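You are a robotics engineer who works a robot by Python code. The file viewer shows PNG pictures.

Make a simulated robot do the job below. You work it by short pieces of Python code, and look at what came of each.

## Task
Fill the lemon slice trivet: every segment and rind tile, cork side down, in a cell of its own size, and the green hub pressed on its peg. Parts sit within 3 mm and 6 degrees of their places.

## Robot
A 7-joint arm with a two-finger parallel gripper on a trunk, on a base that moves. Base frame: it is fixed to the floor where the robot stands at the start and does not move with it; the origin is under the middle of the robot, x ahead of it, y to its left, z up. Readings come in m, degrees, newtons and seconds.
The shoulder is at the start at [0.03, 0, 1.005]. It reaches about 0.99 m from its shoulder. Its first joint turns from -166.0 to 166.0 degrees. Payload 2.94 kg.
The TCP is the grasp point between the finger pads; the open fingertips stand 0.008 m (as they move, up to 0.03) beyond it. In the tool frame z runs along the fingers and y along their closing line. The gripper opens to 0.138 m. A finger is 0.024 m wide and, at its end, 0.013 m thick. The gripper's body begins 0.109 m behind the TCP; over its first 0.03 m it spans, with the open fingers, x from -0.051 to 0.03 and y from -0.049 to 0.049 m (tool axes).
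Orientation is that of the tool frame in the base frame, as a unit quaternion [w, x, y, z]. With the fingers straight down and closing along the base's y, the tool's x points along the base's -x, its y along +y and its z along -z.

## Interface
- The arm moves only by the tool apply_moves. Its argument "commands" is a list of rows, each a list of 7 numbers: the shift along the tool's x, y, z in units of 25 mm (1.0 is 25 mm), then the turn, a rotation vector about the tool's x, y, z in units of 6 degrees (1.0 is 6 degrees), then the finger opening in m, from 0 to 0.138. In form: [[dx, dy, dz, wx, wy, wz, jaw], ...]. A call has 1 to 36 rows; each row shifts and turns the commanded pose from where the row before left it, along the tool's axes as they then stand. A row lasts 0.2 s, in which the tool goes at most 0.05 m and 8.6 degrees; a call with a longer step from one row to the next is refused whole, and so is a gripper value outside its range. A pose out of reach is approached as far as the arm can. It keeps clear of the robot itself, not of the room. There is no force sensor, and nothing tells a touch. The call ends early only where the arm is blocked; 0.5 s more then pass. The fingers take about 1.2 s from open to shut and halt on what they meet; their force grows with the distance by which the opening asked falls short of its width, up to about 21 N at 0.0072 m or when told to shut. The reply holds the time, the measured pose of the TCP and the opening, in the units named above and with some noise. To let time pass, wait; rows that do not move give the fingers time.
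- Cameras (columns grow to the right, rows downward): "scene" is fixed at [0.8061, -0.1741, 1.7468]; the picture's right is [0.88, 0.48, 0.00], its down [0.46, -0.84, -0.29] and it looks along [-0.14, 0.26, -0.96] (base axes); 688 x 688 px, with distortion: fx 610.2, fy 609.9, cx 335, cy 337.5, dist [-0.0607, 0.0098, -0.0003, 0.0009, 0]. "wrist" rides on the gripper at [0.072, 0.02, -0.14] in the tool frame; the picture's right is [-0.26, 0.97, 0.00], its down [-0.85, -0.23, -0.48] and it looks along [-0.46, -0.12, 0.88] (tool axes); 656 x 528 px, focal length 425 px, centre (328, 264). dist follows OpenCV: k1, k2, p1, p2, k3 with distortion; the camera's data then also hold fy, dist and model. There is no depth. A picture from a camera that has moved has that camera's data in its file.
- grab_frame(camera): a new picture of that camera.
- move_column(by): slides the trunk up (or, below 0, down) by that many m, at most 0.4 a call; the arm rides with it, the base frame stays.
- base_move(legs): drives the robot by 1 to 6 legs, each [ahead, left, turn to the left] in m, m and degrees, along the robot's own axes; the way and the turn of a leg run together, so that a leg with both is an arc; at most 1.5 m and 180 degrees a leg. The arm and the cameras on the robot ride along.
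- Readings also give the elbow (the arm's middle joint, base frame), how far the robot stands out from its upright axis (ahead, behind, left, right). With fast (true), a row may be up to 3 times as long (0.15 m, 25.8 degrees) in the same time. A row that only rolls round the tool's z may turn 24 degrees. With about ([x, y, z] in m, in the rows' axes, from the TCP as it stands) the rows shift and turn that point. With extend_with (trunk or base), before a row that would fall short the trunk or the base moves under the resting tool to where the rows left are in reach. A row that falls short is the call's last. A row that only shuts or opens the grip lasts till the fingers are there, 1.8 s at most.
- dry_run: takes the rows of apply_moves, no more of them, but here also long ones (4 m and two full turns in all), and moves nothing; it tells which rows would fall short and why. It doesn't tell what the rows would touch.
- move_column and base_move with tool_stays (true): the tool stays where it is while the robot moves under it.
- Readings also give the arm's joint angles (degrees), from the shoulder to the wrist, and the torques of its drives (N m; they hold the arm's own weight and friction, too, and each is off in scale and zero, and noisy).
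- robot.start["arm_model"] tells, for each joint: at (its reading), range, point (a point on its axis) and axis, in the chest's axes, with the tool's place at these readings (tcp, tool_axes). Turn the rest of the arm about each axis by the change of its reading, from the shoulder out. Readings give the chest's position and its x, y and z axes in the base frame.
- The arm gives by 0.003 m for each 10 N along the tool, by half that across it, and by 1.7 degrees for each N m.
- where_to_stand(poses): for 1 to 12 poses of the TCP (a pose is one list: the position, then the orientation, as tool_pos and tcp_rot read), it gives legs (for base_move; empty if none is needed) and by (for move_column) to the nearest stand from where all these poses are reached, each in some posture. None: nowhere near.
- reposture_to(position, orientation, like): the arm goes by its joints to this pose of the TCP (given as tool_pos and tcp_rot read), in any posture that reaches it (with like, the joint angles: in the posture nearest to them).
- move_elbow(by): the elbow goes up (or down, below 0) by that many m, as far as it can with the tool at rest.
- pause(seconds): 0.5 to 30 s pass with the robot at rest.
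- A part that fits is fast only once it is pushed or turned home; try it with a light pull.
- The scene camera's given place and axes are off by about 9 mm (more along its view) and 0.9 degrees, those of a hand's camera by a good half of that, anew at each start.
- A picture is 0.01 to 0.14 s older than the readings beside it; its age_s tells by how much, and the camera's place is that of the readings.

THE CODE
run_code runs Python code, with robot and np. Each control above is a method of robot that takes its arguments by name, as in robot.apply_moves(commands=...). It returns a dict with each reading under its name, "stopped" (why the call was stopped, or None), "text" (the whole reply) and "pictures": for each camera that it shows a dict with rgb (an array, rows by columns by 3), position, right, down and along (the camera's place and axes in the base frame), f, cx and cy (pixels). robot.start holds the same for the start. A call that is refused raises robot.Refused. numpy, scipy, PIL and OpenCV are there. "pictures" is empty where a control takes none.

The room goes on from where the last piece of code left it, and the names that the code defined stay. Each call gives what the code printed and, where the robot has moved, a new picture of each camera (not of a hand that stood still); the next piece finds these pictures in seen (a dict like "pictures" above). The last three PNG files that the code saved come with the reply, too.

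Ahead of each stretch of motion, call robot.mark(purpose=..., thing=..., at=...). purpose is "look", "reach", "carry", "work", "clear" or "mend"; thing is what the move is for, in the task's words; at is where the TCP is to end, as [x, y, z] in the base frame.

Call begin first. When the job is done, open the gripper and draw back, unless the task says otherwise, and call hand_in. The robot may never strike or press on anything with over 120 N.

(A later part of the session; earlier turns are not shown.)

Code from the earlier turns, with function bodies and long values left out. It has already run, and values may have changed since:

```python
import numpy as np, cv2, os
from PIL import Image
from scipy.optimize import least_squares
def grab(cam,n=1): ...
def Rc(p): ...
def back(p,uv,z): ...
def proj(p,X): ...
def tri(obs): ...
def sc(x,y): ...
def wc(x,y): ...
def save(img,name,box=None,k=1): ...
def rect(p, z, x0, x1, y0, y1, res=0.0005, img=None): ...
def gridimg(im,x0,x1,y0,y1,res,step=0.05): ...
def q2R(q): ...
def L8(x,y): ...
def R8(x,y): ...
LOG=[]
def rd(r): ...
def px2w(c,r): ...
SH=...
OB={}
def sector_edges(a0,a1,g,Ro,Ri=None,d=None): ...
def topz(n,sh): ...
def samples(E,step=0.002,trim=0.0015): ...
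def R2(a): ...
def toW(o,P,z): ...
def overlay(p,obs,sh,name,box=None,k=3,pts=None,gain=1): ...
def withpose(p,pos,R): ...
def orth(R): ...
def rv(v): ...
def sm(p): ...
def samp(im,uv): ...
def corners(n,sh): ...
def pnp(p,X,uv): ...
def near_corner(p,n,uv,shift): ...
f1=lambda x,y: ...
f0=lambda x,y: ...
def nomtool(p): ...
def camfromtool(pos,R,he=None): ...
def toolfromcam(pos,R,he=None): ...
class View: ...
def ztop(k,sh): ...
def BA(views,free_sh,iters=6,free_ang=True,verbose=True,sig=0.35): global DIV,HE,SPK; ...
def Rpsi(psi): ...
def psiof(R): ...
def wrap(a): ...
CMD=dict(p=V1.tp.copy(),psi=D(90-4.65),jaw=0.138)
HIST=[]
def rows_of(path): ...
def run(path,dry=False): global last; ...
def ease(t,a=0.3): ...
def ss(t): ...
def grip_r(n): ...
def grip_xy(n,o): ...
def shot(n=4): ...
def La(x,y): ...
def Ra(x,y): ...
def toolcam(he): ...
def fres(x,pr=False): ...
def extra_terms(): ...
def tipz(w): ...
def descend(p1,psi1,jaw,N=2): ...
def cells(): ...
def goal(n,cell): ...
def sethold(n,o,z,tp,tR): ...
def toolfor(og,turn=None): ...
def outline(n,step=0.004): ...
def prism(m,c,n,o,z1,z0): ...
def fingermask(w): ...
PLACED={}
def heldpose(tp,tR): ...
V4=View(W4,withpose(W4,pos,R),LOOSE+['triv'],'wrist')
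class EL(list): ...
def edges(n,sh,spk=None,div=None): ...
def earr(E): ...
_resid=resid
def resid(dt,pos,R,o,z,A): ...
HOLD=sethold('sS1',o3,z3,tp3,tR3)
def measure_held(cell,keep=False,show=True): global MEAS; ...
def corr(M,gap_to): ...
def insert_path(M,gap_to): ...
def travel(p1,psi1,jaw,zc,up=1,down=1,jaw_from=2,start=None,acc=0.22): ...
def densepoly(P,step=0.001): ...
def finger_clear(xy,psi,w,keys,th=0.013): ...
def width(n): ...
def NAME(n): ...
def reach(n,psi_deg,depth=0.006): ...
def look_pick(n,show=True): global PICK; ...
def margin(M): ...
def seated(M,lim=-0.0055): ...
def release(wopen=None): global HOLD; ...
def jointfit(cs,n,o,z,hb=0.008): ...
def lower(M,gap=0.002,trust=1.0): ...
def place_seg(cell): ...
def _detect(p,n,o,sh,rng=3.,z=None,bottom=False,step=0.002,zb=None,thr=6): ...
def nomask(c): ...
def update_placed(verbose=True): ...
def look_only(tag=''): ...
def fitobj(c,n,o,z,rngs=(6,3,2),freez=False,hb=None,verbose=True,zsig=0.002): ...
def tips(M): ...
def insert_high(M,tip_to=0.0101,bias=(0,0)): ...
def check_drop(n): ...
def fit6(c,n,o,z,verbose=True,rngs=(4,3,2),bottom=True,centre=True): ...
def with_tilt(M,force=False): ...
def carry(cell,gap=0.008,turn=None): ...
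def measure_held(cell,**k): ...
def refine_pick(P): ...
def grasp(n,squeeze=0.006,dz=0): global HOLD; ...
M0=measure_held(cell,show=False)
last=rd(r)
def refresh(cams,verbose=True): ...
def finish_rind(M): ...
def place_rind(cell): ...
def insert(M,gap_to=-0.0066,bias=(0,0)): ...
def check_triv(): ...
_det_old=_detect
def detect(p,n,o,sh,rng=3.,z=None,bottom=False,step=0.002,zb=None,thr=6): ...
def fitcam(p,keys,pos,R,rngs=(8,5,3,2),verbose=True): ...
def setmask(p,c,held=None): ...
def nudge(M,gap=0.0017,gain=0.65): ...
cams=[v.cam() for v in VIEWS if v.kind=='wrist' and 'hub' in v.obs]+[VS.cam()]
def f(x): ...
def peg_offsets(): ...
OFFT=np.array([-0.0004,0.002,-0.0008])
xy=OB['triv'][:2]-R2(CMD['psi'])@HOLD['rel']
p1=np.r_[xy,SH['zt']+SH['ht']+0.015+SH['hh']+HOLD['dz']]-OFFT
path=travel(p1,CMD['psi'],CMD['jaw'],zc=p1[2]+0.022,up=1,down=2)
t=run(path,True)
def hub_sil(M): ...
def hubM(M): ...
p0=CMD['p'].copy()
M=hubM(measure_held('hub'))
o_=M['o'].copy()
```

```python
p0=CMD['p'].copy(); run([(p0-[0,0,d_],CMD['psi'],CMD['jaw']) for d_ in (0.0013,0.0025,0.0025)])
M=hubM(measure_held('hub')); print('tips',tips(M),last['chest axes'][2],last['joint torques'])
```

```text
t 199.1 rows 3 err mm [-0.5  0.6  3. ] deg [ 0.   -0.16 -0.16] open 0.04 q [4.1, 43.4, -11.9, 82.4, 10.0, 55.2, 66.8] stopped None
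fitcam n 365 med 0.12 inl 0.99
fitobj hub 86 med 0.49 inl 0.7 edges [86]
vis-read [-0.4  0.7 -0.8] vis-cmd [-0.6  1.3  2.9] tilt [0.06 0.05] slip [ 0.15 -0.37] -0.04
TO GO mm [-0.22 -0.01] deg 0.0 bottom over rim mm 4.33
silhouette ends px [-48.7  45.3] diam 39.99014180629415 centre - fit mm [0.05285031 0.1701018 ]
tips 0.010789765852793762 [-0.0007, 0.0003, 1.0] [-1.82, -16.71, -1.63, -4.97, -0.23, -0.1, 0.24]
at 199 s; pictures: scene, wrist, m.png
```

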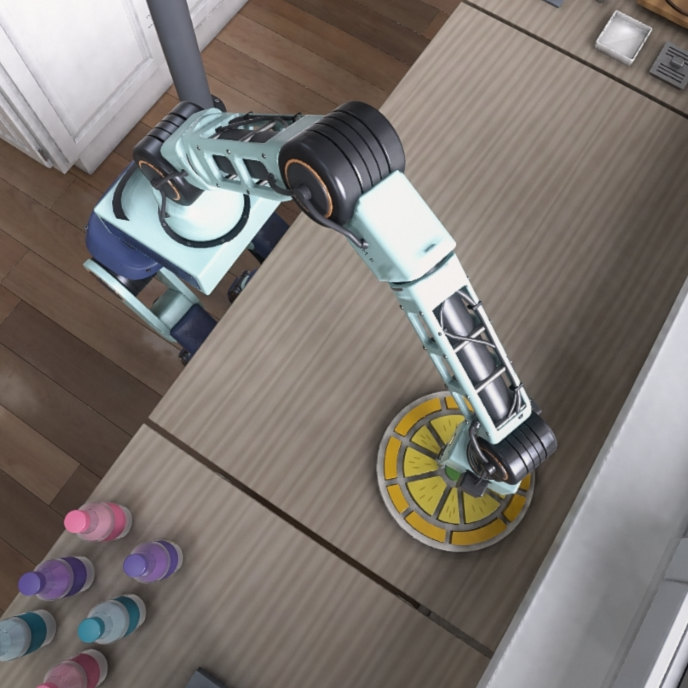

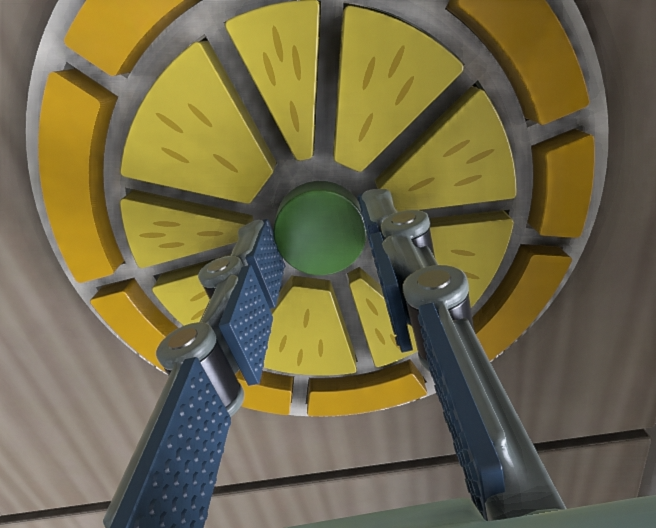

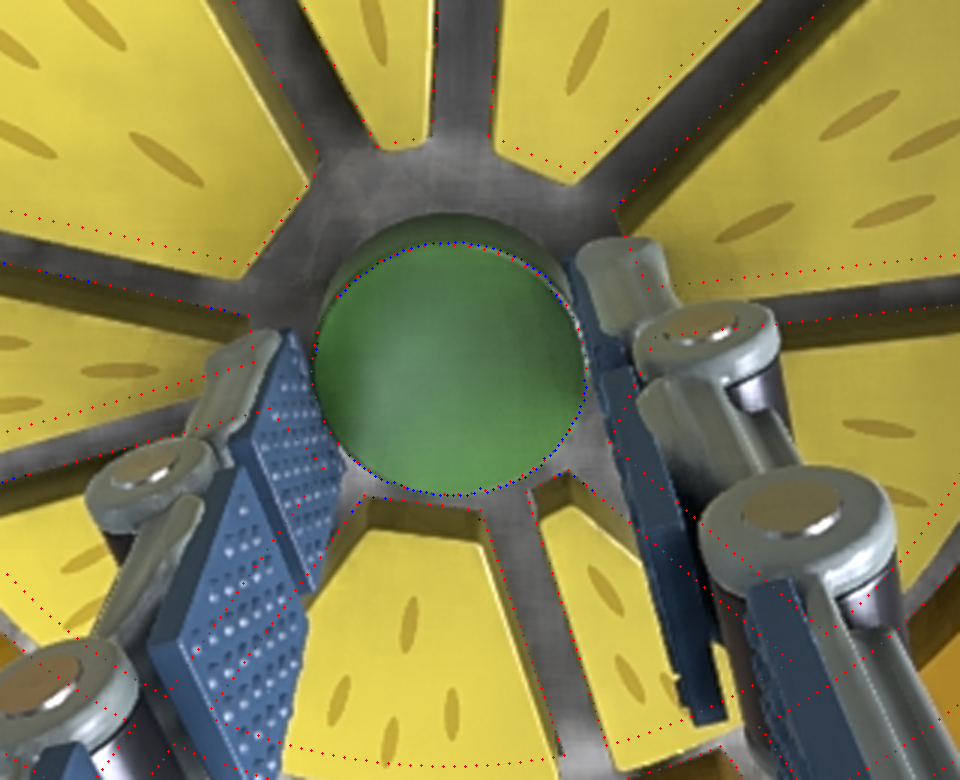

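```python
p0=CMD['p'].copy(); a=CMD['psi']; hub_before=M['z']
robot.mark(purpose='work',thing='press the green hub home',at=[float(x) for x in p0+[0,0,0.011]])
up=p0+[0,0,0.0026]; run([(up,a,CMD['jaw']),(up,a,0.046)]); HOLD=None
hi=up+[0,0.0005,0.0105]; run([(up+[0,0,0.006],a,0.046),(hi,a,0.046),(hi,a,0.0)])
c,tp,tR=look_only('above hub')
def hub_height(c,o=None):
    # with the hub on the peg's axis, its place in the picture gives its height
    o=OB['triv'].copy(); A=earr(edges('hub',SH)); z=hub_height.z; cc=dict(nomask(c)); cc['mask']=cv2.dilate(fingermask(c['rd']['opening']),np.ones((3,3),np.uint8)).astype(np.float32)
    for rng in (6,3,2):
        d=detect(cc,'hub',o,SH,rng,z=z,zb=z-SH['hh'],step=0.001)
        z=z+least_squares(lambda x:resid(d,c['position'],Rc(c),o,z+x[0]*1e-3,A),[0.],loss='cauchy',f_scale=0.6).x[0]*1e-3
    print('hub top over rim',round((z-SH['zt']-SH['ht'])*1e3,2),'n',len(d['I']),'med',np.median(np.abs(resid(d,c['position'],Rc(c),o,z,A))).round(2)); hub_height.z=z
    overlay(c,{'hub':np.r_[o,z]},SH,'a.png',(230,140,420,310),5,d['uv'],1.3); return z
hub_height.z=hub_before
hub_height(c); print('was',(hub_before-SH['zt']-SH['ht'])*1e3,'tool off axis',(tp[:2]-OB['triv'][:2])*1e3)
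```

```text
t 199.8 rows 2 err mm [-0.9  0.1  0.5] deg [ 0.   -0.16 -0.16] open 0.0457 q [4.1, 43.2, -11.9, 82.6, 10.0, 55.2, 66.8] stopped None
t 201.2 rows 3 err mm [-1.  -0.5  0.8] deg [ 0.   -0.16 -0.16] open 0.0 q [4.0, 42.4, -12.1, 82.2, 9.8, 56.3, 67.0] stopped None
above hub vis-cmd [-0.68  0.41  0.07] tips over rim 22.93 [0.0, 0.0, 1.0]
hub top over rim 13.44 n 36 med 0.47
was 15.180924875943333 tool off axis [ 0.17069658 -1.03223516]
at 201 s; pictures: scene, wrist, a.png
```

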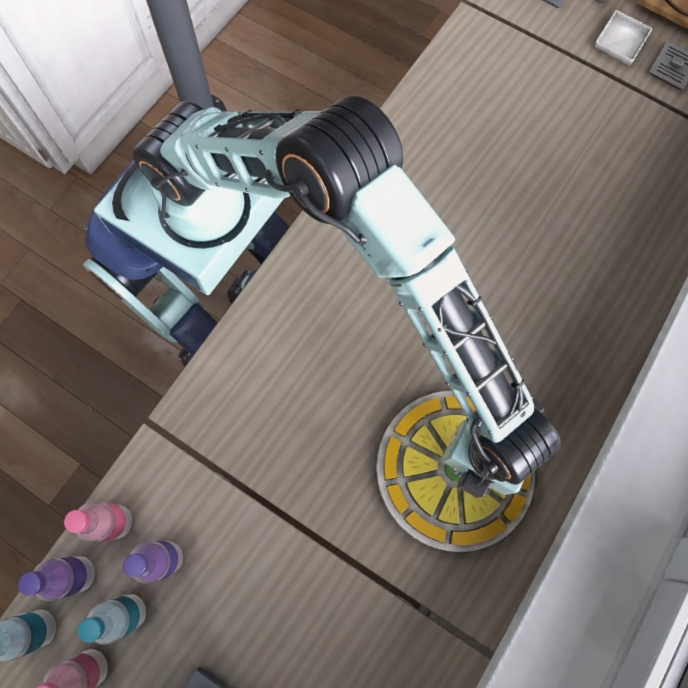

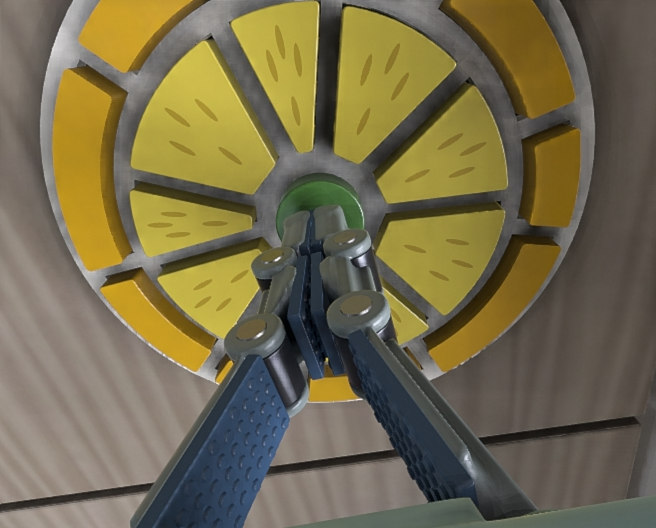

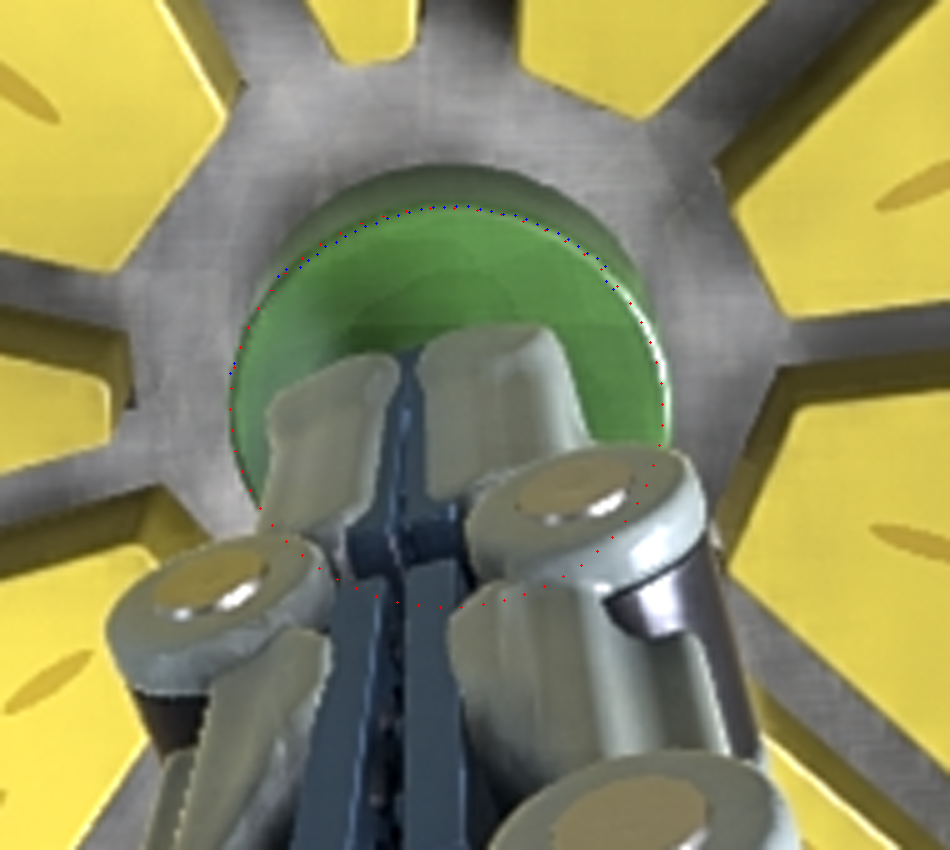

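```python
p0=CMD['p'].copy(); a=CMD['psi']; sh_=np.array([0,0.0006,0])
robot.mark(purpose='work',thing='press the green hub home',at=[float(x) for x in p0-[0,0,0.012]])
run([(p0+sh_-[0,0,d_],a,0.0) for d_ in (0.005,0.009,0.012,0.015,0.018,0.018)])
c,tp,tR=look_only('pressed'); print(last['joint torques'],last['opening']); hub_height(c);
```

```text
t 202.5 rows 6 err mm [-1.1 -0.9  7.6] deg [-0.08 -0.08 -0.16] open 0.0 q [3.9, 43.4, -12.0, 82.7, 10.0, 54.9, 67.0] stopped None
pressed vis-cmd [-1.6   1.44  7.37] tips over rim 12.23 [-0.0017, 0.0004, 1.0]
[-2.97, -12.64, 0.16, -4.12, 0.35, -0.75, 0.12] 0.0
hub top over rim 11.14 n 32 med 0.34
at 203 s; pictures: scene, wrist, a.png
```

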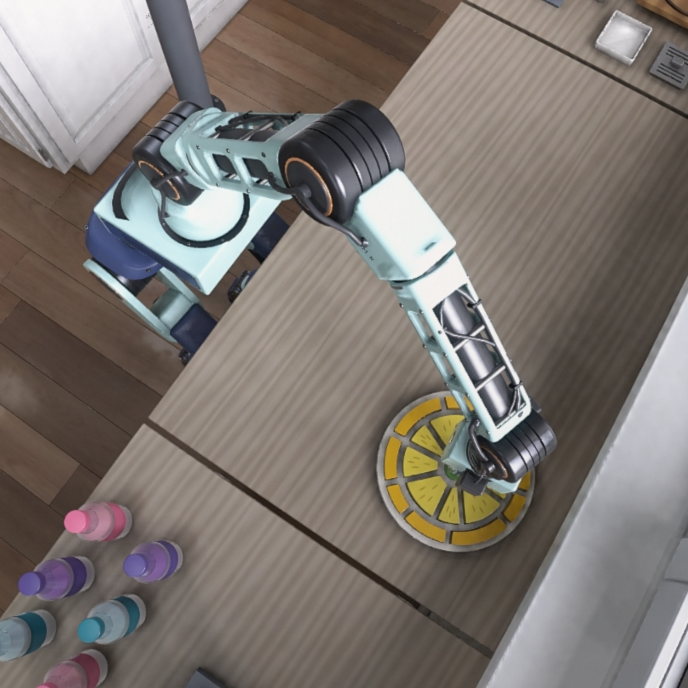

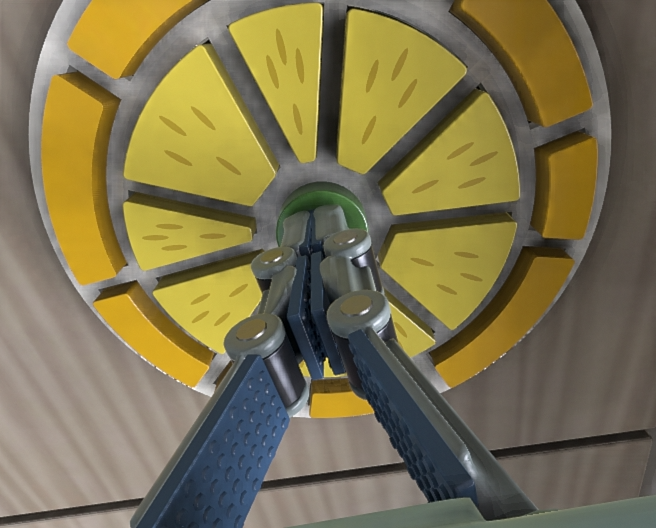

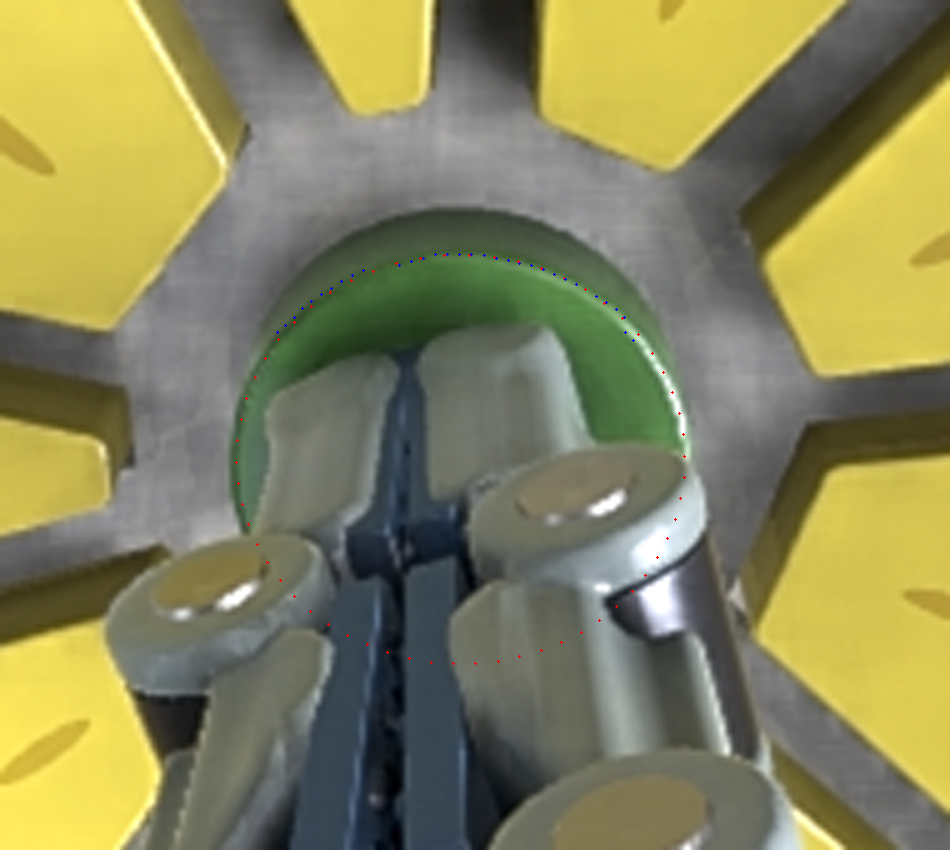

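```python
import inspect
print(CMD)
c,tp,tR=look_only('pressed0')
print(tp); print(hub_height(c))
```

```text
{'p': array([9.50320898e-01, 1.65971335e-04, 7.91783282e-01]), 'psi': np.float64(0.0), 'jaw': 0.0}
pressed0 vis-cmd [-1.6   1.44  7.37] tips over rim 12.24 [-0.0017, 0.0004, 1.0]
[0.94871601 0.00161    0.79915382]
hub top over rim 11.15 n 31 med 0.3
0.7700126627621984
at 203 s; pictures: a.png
```

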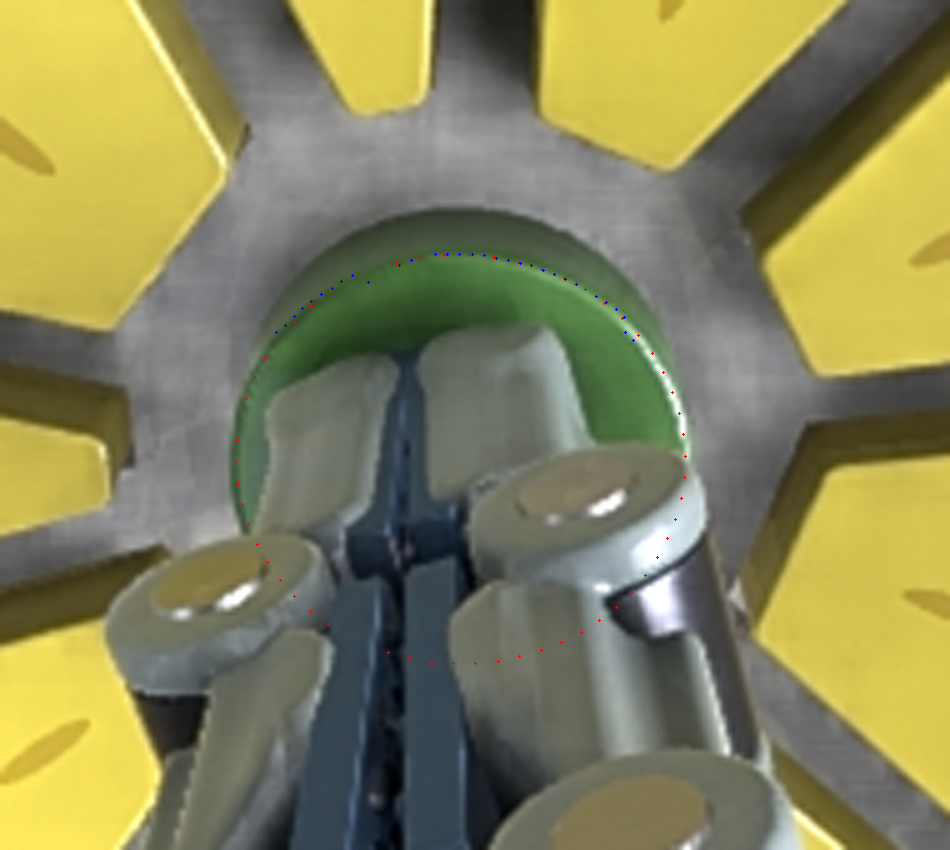

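```python
p=CMD['p'].copy()
robot.mark(purpose='work',thing='green hub, pressed home on its peg',at=[0.949,0.001,0.798])
run([(p+[0,0,-0.0025],0.,0.),(p+[0,0,-0.005],0.,0.)])
c,tp,tR=look_only('pressed1'); print(tp); hub_height(c)
```

```text
t 203.1 rows 2 err mm [-1.1 -0.9 12.4] deg [-0.08 -0.24 -0.16] open 0.0 q [4.0, 43.6, -11.9, 82.5, 10.1, 55.0, 66.9] stopped None
pressed1 vis-cmd [-1.57  1.39 12.23] tips over rim 12.09 [-0.0028, 0.0008, 1.0]
[0.94875451 0.00155273 0.79901234]
hub top over rim 11.09 n 29 med 0.37
at 203 s; pictures: scene, wrist, a.png
```

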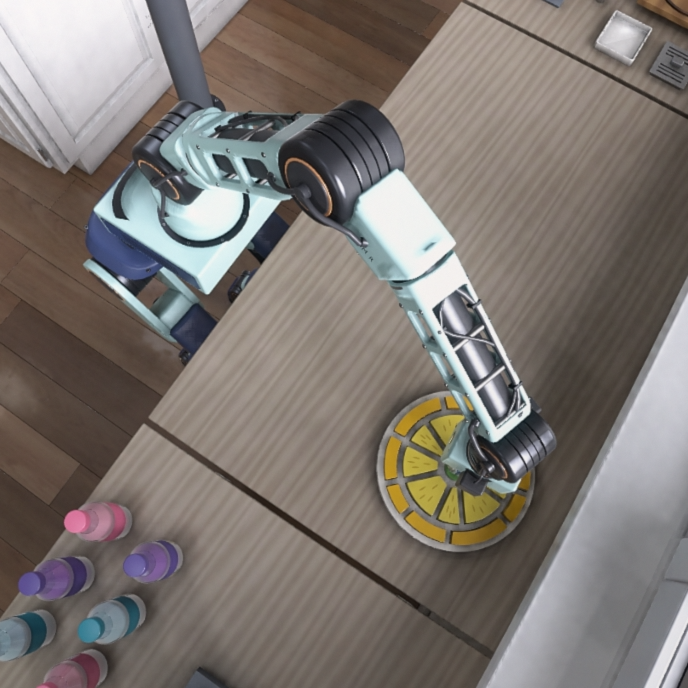

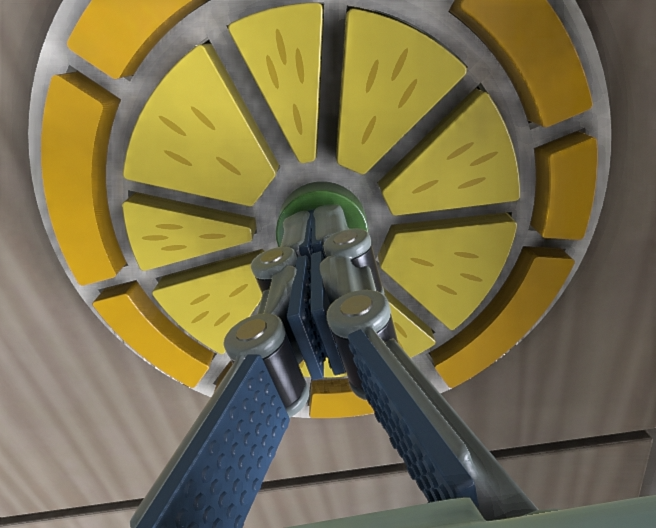

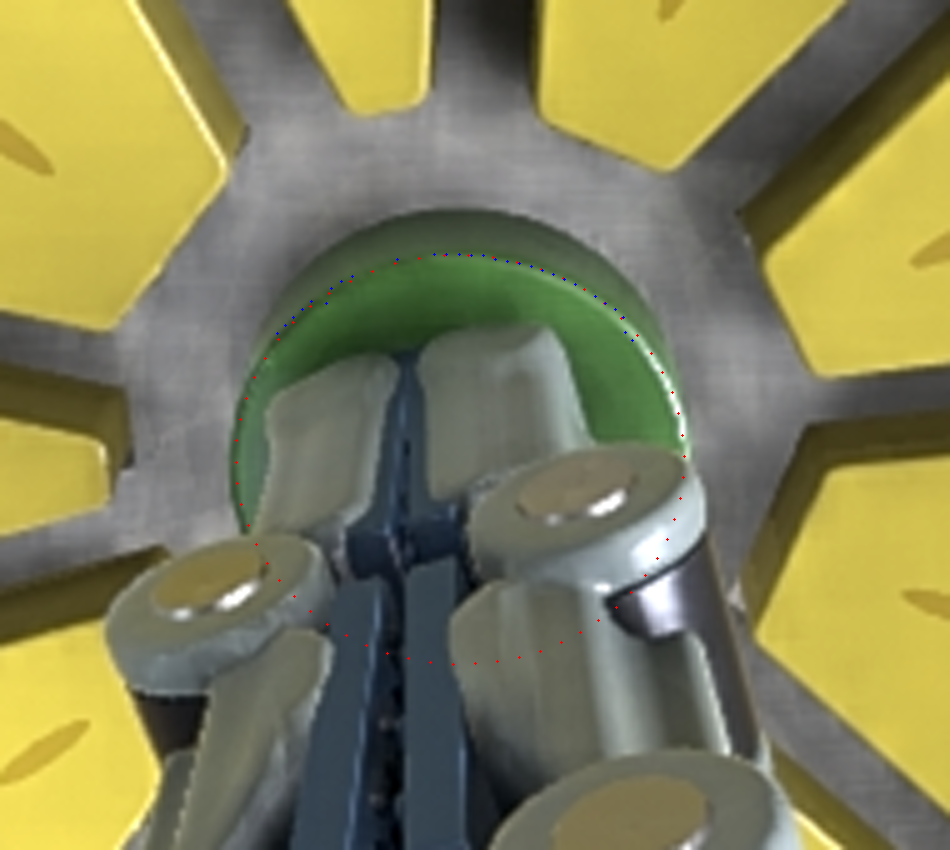

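```python
p=CMD['p'].copy()
robot.mark(purpose='clear',thing='green hub',at=[0.945,0.004,0.860])
path=[(p+[0,0,0.006],0.,0.),(p+[0,0,0.016],0.,0.),(p+[0,0,0.032],0.,0.),(p+[-0.001,0.001,0.054],0.,0.04),(np.array([0.945,0.004,0.860]),0.,0.08)]
run(path)
c,tp,tR=look_only('off'); print(tp, SH['hh']); hub_height(c)
save(c['rgb'],'b.png',(230,100,430,280),5)
```

```text
t 204.6 rows 5 err mm [-0.8 -0.3  1.2] deg [-0.08 -0.24 -0.08] open 0.0801 q [3.1, 37.5, -12.9, 82.0, 9.0, 61.3, 67.6] stopped None
off vis-cmd [-1.87  0.82  0.51] tips over rim 75.51 [0.0002, 0.0, 1.0]
[0.94313275 0.00481928 0.8605141 ] 0.010854509313615196
hub top over rim 13.23 n 91 med 0.52
at 205 s; pictures: scene, wrist, a.png, b.png
```

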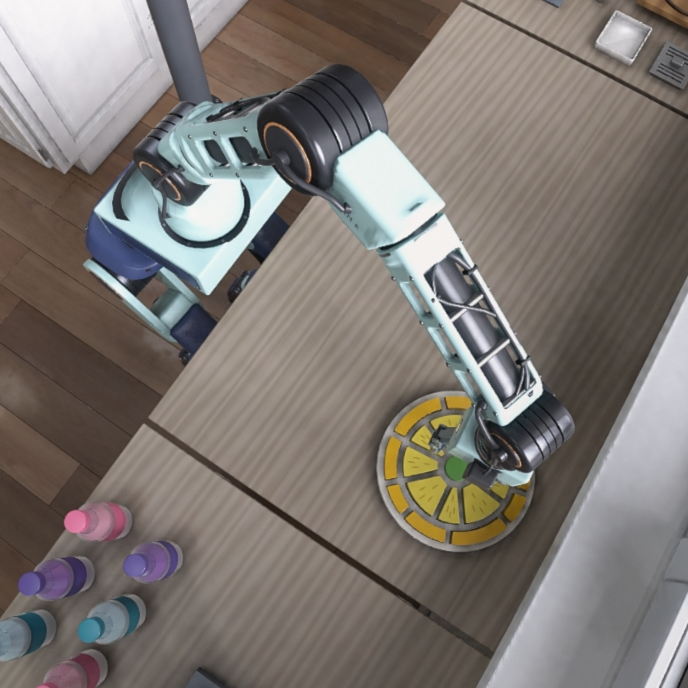

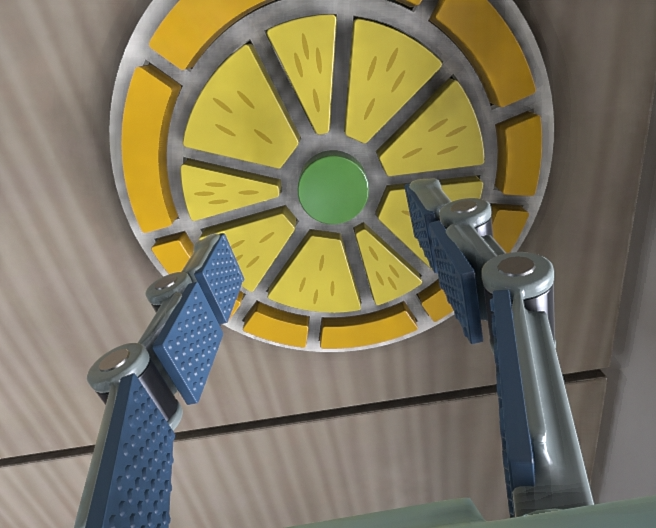

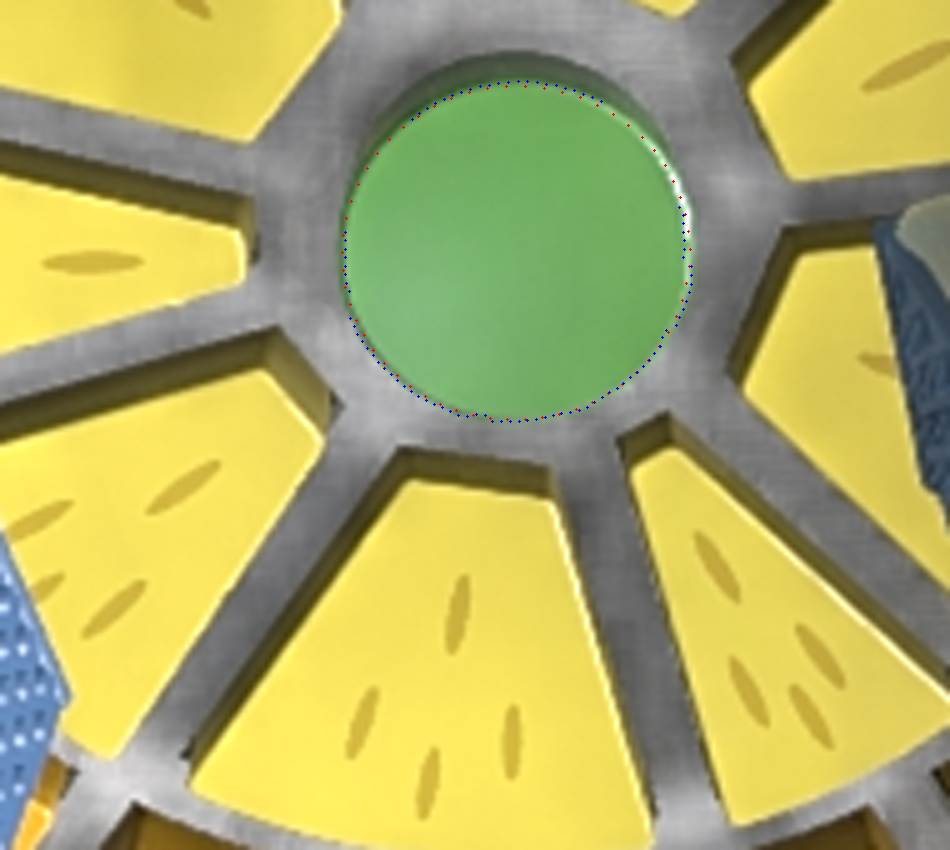

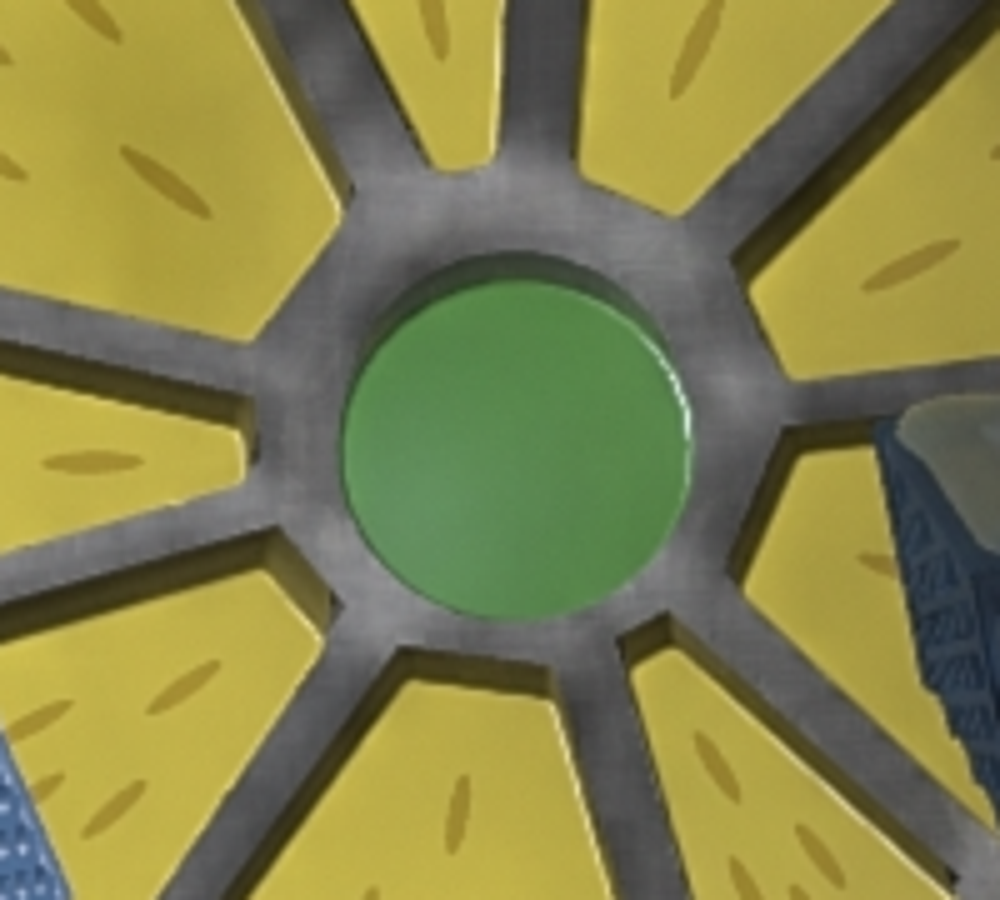

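```python
import types
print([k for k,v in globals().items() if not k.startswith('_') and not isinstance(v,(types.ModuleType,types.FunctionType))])
print({k:(round(v,5) if np.isscalar(v) else v) for k,v in SH.items()})
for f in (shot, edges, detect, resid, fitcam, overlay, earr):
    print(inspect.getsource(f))
```

```text
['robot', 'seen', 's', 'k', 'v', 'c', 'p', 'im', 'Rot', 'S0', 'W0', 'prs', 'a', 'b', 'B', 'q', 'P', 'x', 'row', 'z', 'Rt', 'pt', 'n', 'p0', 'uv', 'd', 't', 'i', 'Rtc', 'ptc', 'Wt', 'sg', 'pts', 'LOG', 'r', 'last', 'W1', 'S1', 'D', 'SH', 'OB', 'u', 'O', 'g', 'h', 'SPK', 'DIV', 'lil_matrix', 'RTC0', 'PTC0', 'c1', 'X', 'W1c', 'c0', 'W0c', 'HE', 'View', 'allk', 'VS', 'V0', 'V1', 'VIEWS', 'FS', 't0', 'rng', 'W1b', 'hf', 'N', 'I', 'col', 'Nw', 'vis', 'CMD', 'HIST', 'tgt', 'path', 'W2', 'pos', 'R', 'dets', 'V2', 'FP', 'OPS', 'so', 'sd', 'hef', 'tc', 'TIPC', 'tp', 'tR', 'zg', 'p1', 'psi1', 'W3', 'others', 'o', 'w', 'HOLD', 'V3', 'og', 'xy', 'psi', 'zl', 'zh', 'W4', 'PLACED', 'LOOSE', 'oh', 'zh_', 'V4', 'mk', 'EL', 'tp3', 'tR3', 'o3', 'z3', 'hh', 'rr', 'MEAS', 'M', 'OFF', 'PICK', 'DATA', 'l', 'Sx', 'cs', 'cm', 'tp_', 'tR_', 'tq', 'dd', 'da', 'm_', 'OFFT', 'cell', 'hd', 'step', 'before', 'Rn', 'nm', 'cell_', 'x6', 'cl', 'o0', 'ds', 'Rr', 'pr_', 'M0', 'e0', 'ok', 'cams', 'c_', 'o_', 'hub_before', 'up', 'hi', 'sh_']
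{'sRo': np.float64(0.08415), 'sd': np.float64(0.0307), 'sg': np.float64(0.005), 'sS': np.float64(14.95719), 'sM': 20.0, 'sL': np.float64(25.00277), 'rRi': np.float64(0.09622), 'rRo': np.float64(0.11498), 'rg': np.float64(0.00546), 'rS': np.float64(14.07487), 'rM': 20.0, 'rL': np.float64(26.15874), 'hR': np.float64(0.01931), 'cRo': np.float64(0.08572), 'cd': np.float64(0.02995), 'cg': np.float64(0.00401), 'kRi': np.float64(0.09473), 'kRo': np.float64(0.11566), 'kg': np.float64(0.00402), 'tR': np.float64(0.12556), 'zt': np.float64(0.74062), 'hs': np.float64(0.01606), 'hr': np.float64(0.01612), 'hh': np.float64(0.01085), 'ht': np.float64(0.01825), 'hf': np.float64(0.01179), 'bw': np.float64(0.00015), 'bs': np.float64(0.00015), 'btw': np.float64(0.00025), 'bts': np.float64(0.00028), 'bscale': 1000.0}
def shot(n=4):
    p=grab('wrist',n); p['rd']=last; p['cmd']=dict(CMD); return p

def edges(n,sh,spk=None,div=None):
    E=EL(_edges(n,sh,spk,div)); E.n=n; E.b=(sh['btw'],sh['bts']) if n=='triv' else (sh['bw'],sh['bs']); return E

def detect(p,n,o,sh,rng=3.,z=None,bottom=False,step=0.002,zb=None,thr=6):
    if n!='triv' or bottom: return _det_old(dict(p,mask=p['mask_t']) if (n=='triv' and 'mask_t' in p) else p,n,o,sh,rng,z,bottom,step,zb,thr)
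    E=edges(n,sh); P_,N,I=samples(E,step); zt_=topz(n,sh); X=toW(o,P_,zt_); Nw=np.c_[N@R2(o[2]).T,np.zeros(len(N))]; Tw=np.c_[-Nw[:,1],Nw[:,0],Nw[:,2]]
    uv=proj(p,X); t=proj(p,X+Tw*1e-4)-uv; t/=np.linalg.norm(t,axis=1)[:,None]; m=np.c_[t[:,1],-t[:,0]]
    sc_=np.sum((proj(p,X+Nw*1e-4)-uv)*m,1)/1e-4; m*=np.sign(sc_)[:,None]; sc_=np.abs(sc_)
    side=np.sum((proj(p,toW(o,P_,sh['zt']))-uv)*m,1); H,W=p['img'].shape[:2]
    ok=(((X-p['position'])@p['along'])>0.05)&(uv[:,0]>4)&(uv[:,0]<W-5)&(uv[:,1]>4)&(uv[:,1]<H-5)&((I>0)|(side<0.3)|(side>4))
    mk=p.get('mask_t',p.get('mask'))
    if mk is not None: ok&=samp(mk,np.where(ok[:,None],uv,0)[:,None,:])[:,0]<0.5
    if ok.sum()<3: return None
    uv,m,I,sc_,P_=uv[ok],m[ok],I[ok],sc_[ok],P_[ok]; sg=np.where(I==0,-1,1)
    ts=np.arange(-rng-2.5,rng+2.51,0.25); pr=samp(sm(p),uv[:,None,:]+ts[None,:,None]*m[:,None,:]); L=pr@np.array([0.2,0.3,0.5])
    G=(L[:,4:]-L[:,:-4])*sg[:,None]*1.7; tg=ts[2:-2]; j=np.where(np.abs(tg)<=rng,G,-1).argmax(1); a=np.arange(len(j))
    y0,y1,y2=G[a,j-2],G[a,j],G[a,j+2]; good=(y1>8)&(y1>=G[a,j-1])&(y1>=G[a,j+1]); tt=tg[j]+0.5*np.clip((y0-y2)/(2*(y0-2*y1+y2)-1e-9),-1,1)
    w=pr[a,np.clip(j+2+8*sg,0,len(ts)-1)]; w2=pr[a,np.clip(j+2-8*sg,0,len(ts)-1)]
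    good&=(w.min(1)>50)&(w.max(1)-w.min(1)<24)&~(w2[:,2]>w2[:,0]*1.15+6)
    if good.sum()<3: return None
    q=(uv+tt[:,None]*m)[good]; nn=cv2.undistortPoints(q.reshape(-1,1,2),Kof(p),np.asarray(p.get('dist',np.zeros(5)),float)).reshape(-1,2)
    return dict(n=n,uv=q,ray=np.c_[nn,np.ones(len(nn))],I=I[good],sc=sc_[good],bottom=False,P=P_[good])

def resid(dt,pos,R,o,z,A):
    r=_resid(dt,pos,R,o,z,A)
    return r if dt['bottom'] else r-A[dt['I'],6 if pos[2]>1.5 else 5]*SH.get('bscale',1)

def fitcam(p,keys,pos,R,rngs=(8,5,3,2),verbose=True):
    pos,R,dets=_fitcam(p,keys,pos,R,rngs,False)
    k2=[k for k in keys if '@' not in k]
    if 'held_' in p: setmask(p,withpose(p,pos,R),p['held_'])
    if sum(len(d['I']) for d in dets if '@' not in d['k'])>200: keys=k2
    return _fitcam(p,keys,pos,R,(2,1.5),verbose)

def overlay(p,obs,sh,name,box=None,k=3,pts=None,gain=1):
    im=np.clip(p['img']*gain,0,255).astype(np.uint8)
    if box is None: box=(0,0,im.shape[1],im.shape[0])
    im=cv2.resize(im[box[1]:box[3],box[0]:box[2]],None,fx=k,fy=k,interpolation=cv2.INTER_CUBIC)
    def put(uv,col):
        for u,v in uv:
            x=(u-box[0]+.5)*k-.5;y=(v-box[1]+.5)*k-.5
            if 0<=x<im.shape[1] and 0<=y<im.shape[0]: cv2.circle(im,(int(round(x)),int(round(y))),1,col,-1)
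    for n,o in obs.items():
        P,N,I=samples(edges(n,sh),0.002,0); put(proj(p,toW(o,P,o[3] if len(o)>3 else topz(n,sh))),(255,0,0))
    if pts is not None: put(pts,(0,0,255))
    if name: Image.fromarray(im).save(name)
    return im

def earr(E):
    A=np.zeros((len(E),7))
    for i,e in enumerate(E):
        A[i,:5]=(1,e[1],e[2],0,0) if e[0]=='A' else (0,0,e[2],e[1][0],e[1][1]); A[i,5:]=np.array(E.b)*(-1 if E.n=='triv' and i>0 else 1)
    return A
at 205 s; pictures: none, as the robot has not moved
```

```python
print(type(hub_before), hub_before.keys() if isinstance(hub_before,dict) else hub_before)
if isinstance(hub_before,dict):
    print(hub_before['position'], hub_before['rd']['opening'], hub_before['rd']['t'], hub_before['cmd'])
    save(hub_before['img'],'b.png',(230,120,430,320),5)
print(len(cams), [ (x['position'].round(3), x['rd']['t']) for x in cams if isinstance(x,dict) and 'rd' in x])
for h_ in HIST[-10:]: print(h_[0].round(4), round(float(h_[1]),3), (h_[2]*1e3).round(1))
print(c['position'])
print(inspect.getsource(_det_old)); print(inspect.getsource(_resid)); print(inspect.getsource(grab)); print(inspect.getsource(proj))
```

```text
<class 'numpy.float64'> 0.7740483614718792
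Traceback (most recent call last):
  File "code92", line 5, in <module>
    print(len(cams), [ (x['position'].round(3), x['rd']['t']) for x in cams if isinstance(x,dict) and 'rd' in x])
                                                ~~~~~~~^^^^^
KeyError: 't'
at 205 s; pictures: none, as the robot has not moved
```

```python
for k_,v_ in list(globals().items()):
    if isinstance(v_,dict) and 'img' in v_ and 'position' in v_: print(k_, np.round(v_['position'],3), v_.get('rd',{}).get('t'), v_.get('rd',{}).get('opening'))
print([np.round(x['position'],3) for x in cams])
print([(k_,np.round(v_['position'],3)) for k_,v_ in seen.items()])
for h_ in HIST[-12:]: print(h_[0].round(4), round(float(h_[1]),3), (h_[2]*1e3).round(1))
for l_ in LOG[-10:]: print({k_:l_[k_] for k_ in l_ if k_ in('t','tool_pos','opening') or 'torq' in k_})
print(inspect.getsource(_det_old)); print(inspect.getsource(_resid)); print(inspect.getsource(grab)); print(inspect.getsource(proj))
import os,glob
print(sorted([(round(os.path.getmtime(f)),f) for f in glob.glob('*.png')])[-10:])
```

```text
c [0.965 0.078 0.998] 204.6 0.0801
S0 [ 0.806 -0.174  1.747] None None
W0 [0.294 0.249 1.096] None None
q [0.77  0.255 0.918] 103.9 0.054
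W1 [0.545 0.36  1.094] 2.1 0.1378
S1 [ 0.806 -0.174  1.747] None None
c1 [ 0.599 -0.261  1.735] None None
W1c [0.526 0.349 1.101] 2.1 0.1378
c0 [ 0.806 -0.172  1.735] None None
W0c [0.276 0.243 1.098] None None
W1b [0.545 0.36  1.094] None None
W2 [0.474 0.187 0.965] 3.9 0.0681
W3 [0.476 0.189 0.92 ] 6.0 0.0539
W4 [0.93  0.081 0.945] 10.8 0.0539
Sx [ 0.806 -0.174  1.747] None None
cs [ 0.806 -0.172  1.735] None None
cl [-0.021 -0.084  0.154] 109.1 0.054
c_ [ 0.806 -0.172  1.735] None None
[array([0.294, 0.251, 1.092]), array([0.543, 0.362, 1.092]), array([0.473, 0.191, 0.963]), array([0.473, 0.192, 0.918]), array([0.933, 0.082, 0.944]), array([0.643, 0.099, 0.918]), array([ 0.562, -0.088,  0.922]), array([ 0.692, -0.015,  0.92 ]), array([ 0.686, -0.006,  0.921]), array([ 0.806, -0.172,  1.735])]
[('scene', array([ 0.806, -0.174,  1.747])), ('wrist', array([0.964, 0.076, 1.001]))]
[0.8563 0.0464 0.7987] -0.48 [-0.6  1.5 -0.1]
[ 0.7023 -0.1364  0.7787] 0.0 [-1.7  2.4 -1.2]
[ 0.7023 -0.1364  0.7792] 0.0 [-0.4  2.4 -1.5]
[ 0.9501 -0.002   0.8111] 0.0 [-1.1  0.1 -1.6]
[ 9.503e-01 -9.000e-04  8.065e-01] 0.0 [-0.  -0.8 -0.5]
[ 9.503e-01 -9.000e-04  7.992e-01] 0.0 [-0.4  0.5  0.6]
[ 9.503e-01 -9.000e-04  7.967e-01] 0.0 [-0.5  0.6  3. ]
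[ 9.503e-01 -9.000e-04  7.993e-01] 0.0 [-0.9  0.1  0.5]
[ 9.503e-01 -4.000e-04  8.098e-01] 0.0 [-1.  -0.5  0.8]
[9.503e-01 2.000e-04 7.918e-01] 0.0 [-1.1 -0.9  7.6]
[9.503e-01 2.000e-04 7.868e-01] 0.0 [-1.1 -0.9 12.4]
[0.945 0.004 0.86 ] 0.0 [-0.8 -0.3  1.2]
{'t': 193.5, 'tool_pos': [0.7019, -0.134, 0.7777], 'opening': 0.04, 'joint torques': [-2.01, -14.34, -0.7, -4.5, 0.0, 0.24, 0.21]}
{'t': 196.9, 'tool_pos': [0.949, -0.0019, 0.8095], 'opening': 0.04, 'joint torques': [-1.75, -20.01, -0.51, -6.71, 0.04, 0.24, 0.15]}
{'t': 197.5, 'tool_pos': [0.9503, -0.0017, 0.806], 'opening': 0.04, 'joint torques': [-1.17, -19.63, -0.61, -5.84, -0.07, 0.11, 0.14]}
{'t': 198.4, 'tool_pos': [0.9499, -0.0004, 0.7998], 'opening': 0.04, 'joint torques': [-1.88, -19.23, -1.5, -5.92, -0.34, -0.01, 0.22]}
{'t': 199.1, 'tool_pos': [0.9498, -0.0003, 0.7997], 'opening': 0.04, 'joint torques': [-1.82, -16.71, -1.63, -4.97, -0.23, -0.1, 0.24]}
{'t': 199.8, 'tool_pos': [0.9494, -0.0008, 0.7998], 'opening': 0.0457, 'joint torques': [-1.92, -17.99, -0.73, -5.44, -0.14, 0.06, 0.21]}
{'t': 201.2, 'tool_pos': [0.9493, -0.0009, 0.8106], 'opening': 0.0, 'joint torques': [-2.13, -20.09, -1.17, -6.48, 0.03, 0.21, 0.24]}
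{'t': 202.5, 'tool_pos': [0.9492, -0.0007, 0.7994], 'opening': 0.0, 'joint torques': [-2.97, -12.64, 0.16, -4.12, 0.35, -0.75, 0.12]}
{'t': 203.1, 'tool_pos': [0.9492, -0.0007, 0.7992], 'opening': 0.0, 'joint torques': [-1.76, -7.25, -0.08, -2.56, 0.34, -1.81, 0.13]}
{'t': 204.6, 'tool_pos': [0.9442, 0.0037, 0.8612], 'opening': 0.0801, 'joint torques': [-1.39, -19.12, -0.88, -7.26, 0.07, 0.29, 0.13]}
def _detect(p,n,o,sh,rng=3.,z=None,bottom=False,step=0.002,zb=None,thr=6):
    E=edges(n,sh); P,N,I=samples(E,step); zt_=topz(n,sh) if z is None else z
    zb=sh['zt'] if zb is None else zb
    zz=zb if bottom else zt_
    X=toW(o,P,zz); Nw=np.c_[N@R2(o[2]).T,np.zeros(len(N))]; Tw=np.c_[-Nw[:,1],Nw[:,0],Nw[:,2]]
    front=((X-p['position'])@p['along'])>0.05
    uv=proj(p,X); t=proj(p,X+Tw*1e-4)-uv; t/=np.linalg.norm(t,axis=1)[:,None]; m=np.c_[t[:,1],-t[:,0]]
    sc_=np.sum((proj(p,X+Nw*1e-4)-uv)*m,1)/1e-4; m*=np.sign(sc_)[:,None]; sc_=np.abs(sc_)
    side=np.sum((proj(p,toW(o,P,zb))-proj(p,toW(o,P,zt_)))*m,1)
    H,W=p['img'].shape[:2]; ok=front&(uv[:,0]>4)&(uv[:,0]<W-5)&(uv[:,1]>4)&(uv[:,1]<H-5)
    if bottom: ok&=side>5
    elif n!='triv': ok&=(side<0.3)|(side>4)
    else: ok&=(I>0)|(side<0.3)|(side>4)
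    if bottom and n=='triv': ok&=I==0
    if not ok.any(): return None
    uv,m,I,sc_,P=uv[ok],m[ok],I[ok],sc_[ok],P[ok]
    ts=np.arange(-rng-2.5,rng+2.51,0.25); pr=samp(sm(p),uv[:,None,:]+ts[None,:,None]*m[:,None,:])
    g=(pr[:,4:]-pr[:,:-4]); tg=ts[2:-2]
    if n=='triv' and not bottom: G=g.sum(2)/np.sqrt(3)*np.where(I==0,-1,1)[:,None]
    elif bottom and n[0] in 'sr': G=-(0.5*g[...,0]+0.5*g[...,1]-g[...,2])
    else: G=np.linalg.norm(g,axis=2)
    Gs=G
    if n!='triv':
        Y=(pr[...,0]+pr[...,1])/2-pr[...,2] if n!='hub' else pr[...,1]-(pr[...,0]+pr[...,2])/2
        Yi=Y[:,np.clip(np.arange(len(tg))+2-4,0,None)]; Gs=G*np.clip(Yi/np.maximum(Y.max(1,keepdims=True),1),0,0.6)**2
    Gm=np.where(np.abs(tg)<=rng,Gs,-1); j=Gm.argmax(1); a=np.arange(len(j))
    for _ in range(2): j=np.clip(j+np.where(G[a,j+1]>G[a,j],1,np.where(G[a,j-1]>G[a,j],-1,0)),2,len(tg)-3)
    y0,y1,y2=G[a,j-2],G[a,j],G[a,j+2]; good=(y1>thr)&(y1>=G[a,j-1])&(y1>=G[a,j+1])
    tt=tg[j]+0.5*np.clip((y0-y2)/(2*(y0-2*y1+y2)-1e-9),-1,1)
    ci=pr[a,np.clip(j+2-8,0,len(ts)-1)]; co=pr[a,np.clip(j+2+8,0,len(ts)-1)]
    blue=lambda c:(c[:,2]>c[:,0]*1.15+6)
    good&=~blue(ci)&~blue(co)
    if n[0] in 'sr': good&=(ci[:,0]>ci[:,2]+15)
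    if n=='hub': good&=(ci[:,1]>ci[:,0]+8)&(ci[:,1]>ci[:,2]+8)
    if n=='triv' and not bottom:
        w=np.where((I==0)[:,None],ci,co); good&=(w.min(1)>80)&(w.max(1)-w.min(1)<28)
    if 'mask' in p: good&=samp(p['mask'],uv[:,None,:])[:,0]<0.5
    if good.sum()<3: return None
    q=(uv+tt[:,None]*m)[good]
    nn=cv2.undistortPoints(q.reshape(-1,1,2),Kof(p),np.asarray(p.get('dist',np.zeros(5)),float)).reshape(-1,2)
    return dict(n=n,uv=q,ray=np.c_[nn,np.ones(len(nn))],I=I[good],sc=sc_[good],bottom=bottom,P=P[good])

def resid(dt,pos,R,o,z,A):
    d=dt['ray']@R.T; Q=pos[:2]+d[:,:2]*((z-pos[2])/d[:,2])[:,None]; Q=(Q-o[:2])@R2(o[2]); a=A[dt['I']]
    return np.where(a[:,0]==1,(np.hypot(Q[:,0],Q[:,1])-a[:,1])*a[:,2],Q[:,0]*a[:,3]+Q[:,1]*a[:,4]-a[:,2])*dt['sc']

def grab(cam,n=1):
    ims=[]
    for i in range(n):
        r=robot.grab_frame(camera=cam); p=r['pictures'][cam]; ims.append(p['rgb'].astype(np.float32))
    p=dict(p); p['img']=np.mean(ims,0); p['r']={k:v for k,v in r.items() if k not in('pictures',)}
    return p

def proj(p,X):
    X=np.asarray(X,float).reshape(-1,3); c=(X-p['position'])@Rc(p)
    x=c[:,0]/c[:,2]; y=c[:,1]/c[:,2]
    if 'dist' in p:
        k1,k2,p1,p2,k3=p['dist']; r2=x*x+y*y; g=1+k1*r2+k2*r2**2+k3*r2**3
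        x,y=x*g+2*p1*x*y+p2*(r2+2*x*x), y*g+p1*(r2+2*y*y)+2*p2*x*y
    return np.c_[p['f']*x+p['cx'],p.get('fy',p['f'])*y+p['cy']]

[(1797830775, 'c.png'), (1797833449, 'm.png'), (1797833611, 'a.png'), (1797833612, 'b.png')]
at 205 s; pictures: none, as the robot has not moved
```

```python
p_=shot(12); tp,tR=nomtool(p_); pos,R=camfromtool(tp,tR); setmask(p_,withpose(p_,pos,R))
pos,R,dets=fitcam(p_,['triv']+list(PLACED),pos,R,rngs=(6,4,2.5,2),verbose=False); cA=withpose(p_,pos,R)
print(pos, [(d['k'],len(d['I'])) for d in dets])
rim=SH['zt']+SH['ht']; ctr=OB['triv'][:2]
def unwrap(c,z,name,r0=0.012,r1=0.030):
    th=np.radians(np.arange(0,360,0.4)); rr=np.arange(r0,r1,0.00005)
    X=np.stack([ctr[0]+rr[:,None]*np.cos(th),ctr[1]+rr[:,None]*np.sin(th),np.full((len(rr),len(th)),z)],-1)
    uv=proj(c,X.reshape(-1,3)).reshape(len(rr),len(th),2).astype(np.float32)
    im=cv2.remap(c['img'].astype(np.float32),uv[...,0],uv[...,1],cv2.INTER_CUBIC)
    out=np.clip(im*1.5,0,255).astype(np.uint8).copy()
    for r_ in (0.019,0.020,0.021): out[int(round((r_-r0)/0.00005)),::6]=(255,0,0)
    return im,out,th,rr
a1=unwrap(cA,rim+0.011,'')[1]; a2=unwrap(cA,rim,'')[1]; a3=unwrap(cA,rim+0.0132,'')[1]
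Image.fromarray(np.vstack([a1,a3,a2])).save('a.png')
print('azimuth to camera',np.degrees(np.arctan2(*(pos[:2]-ctr)[::-1])),'tan',np.hypot(*(pos[:2]-ctr))/(pos[2]-rim-0.011))
```

```text
[0.96484591 0.07801469 0.99840393] [('triv', 506)]
azimuth to camera 78.71106233169016 tan 0.3435851128542504
at 205 s; pictures: a.png
```

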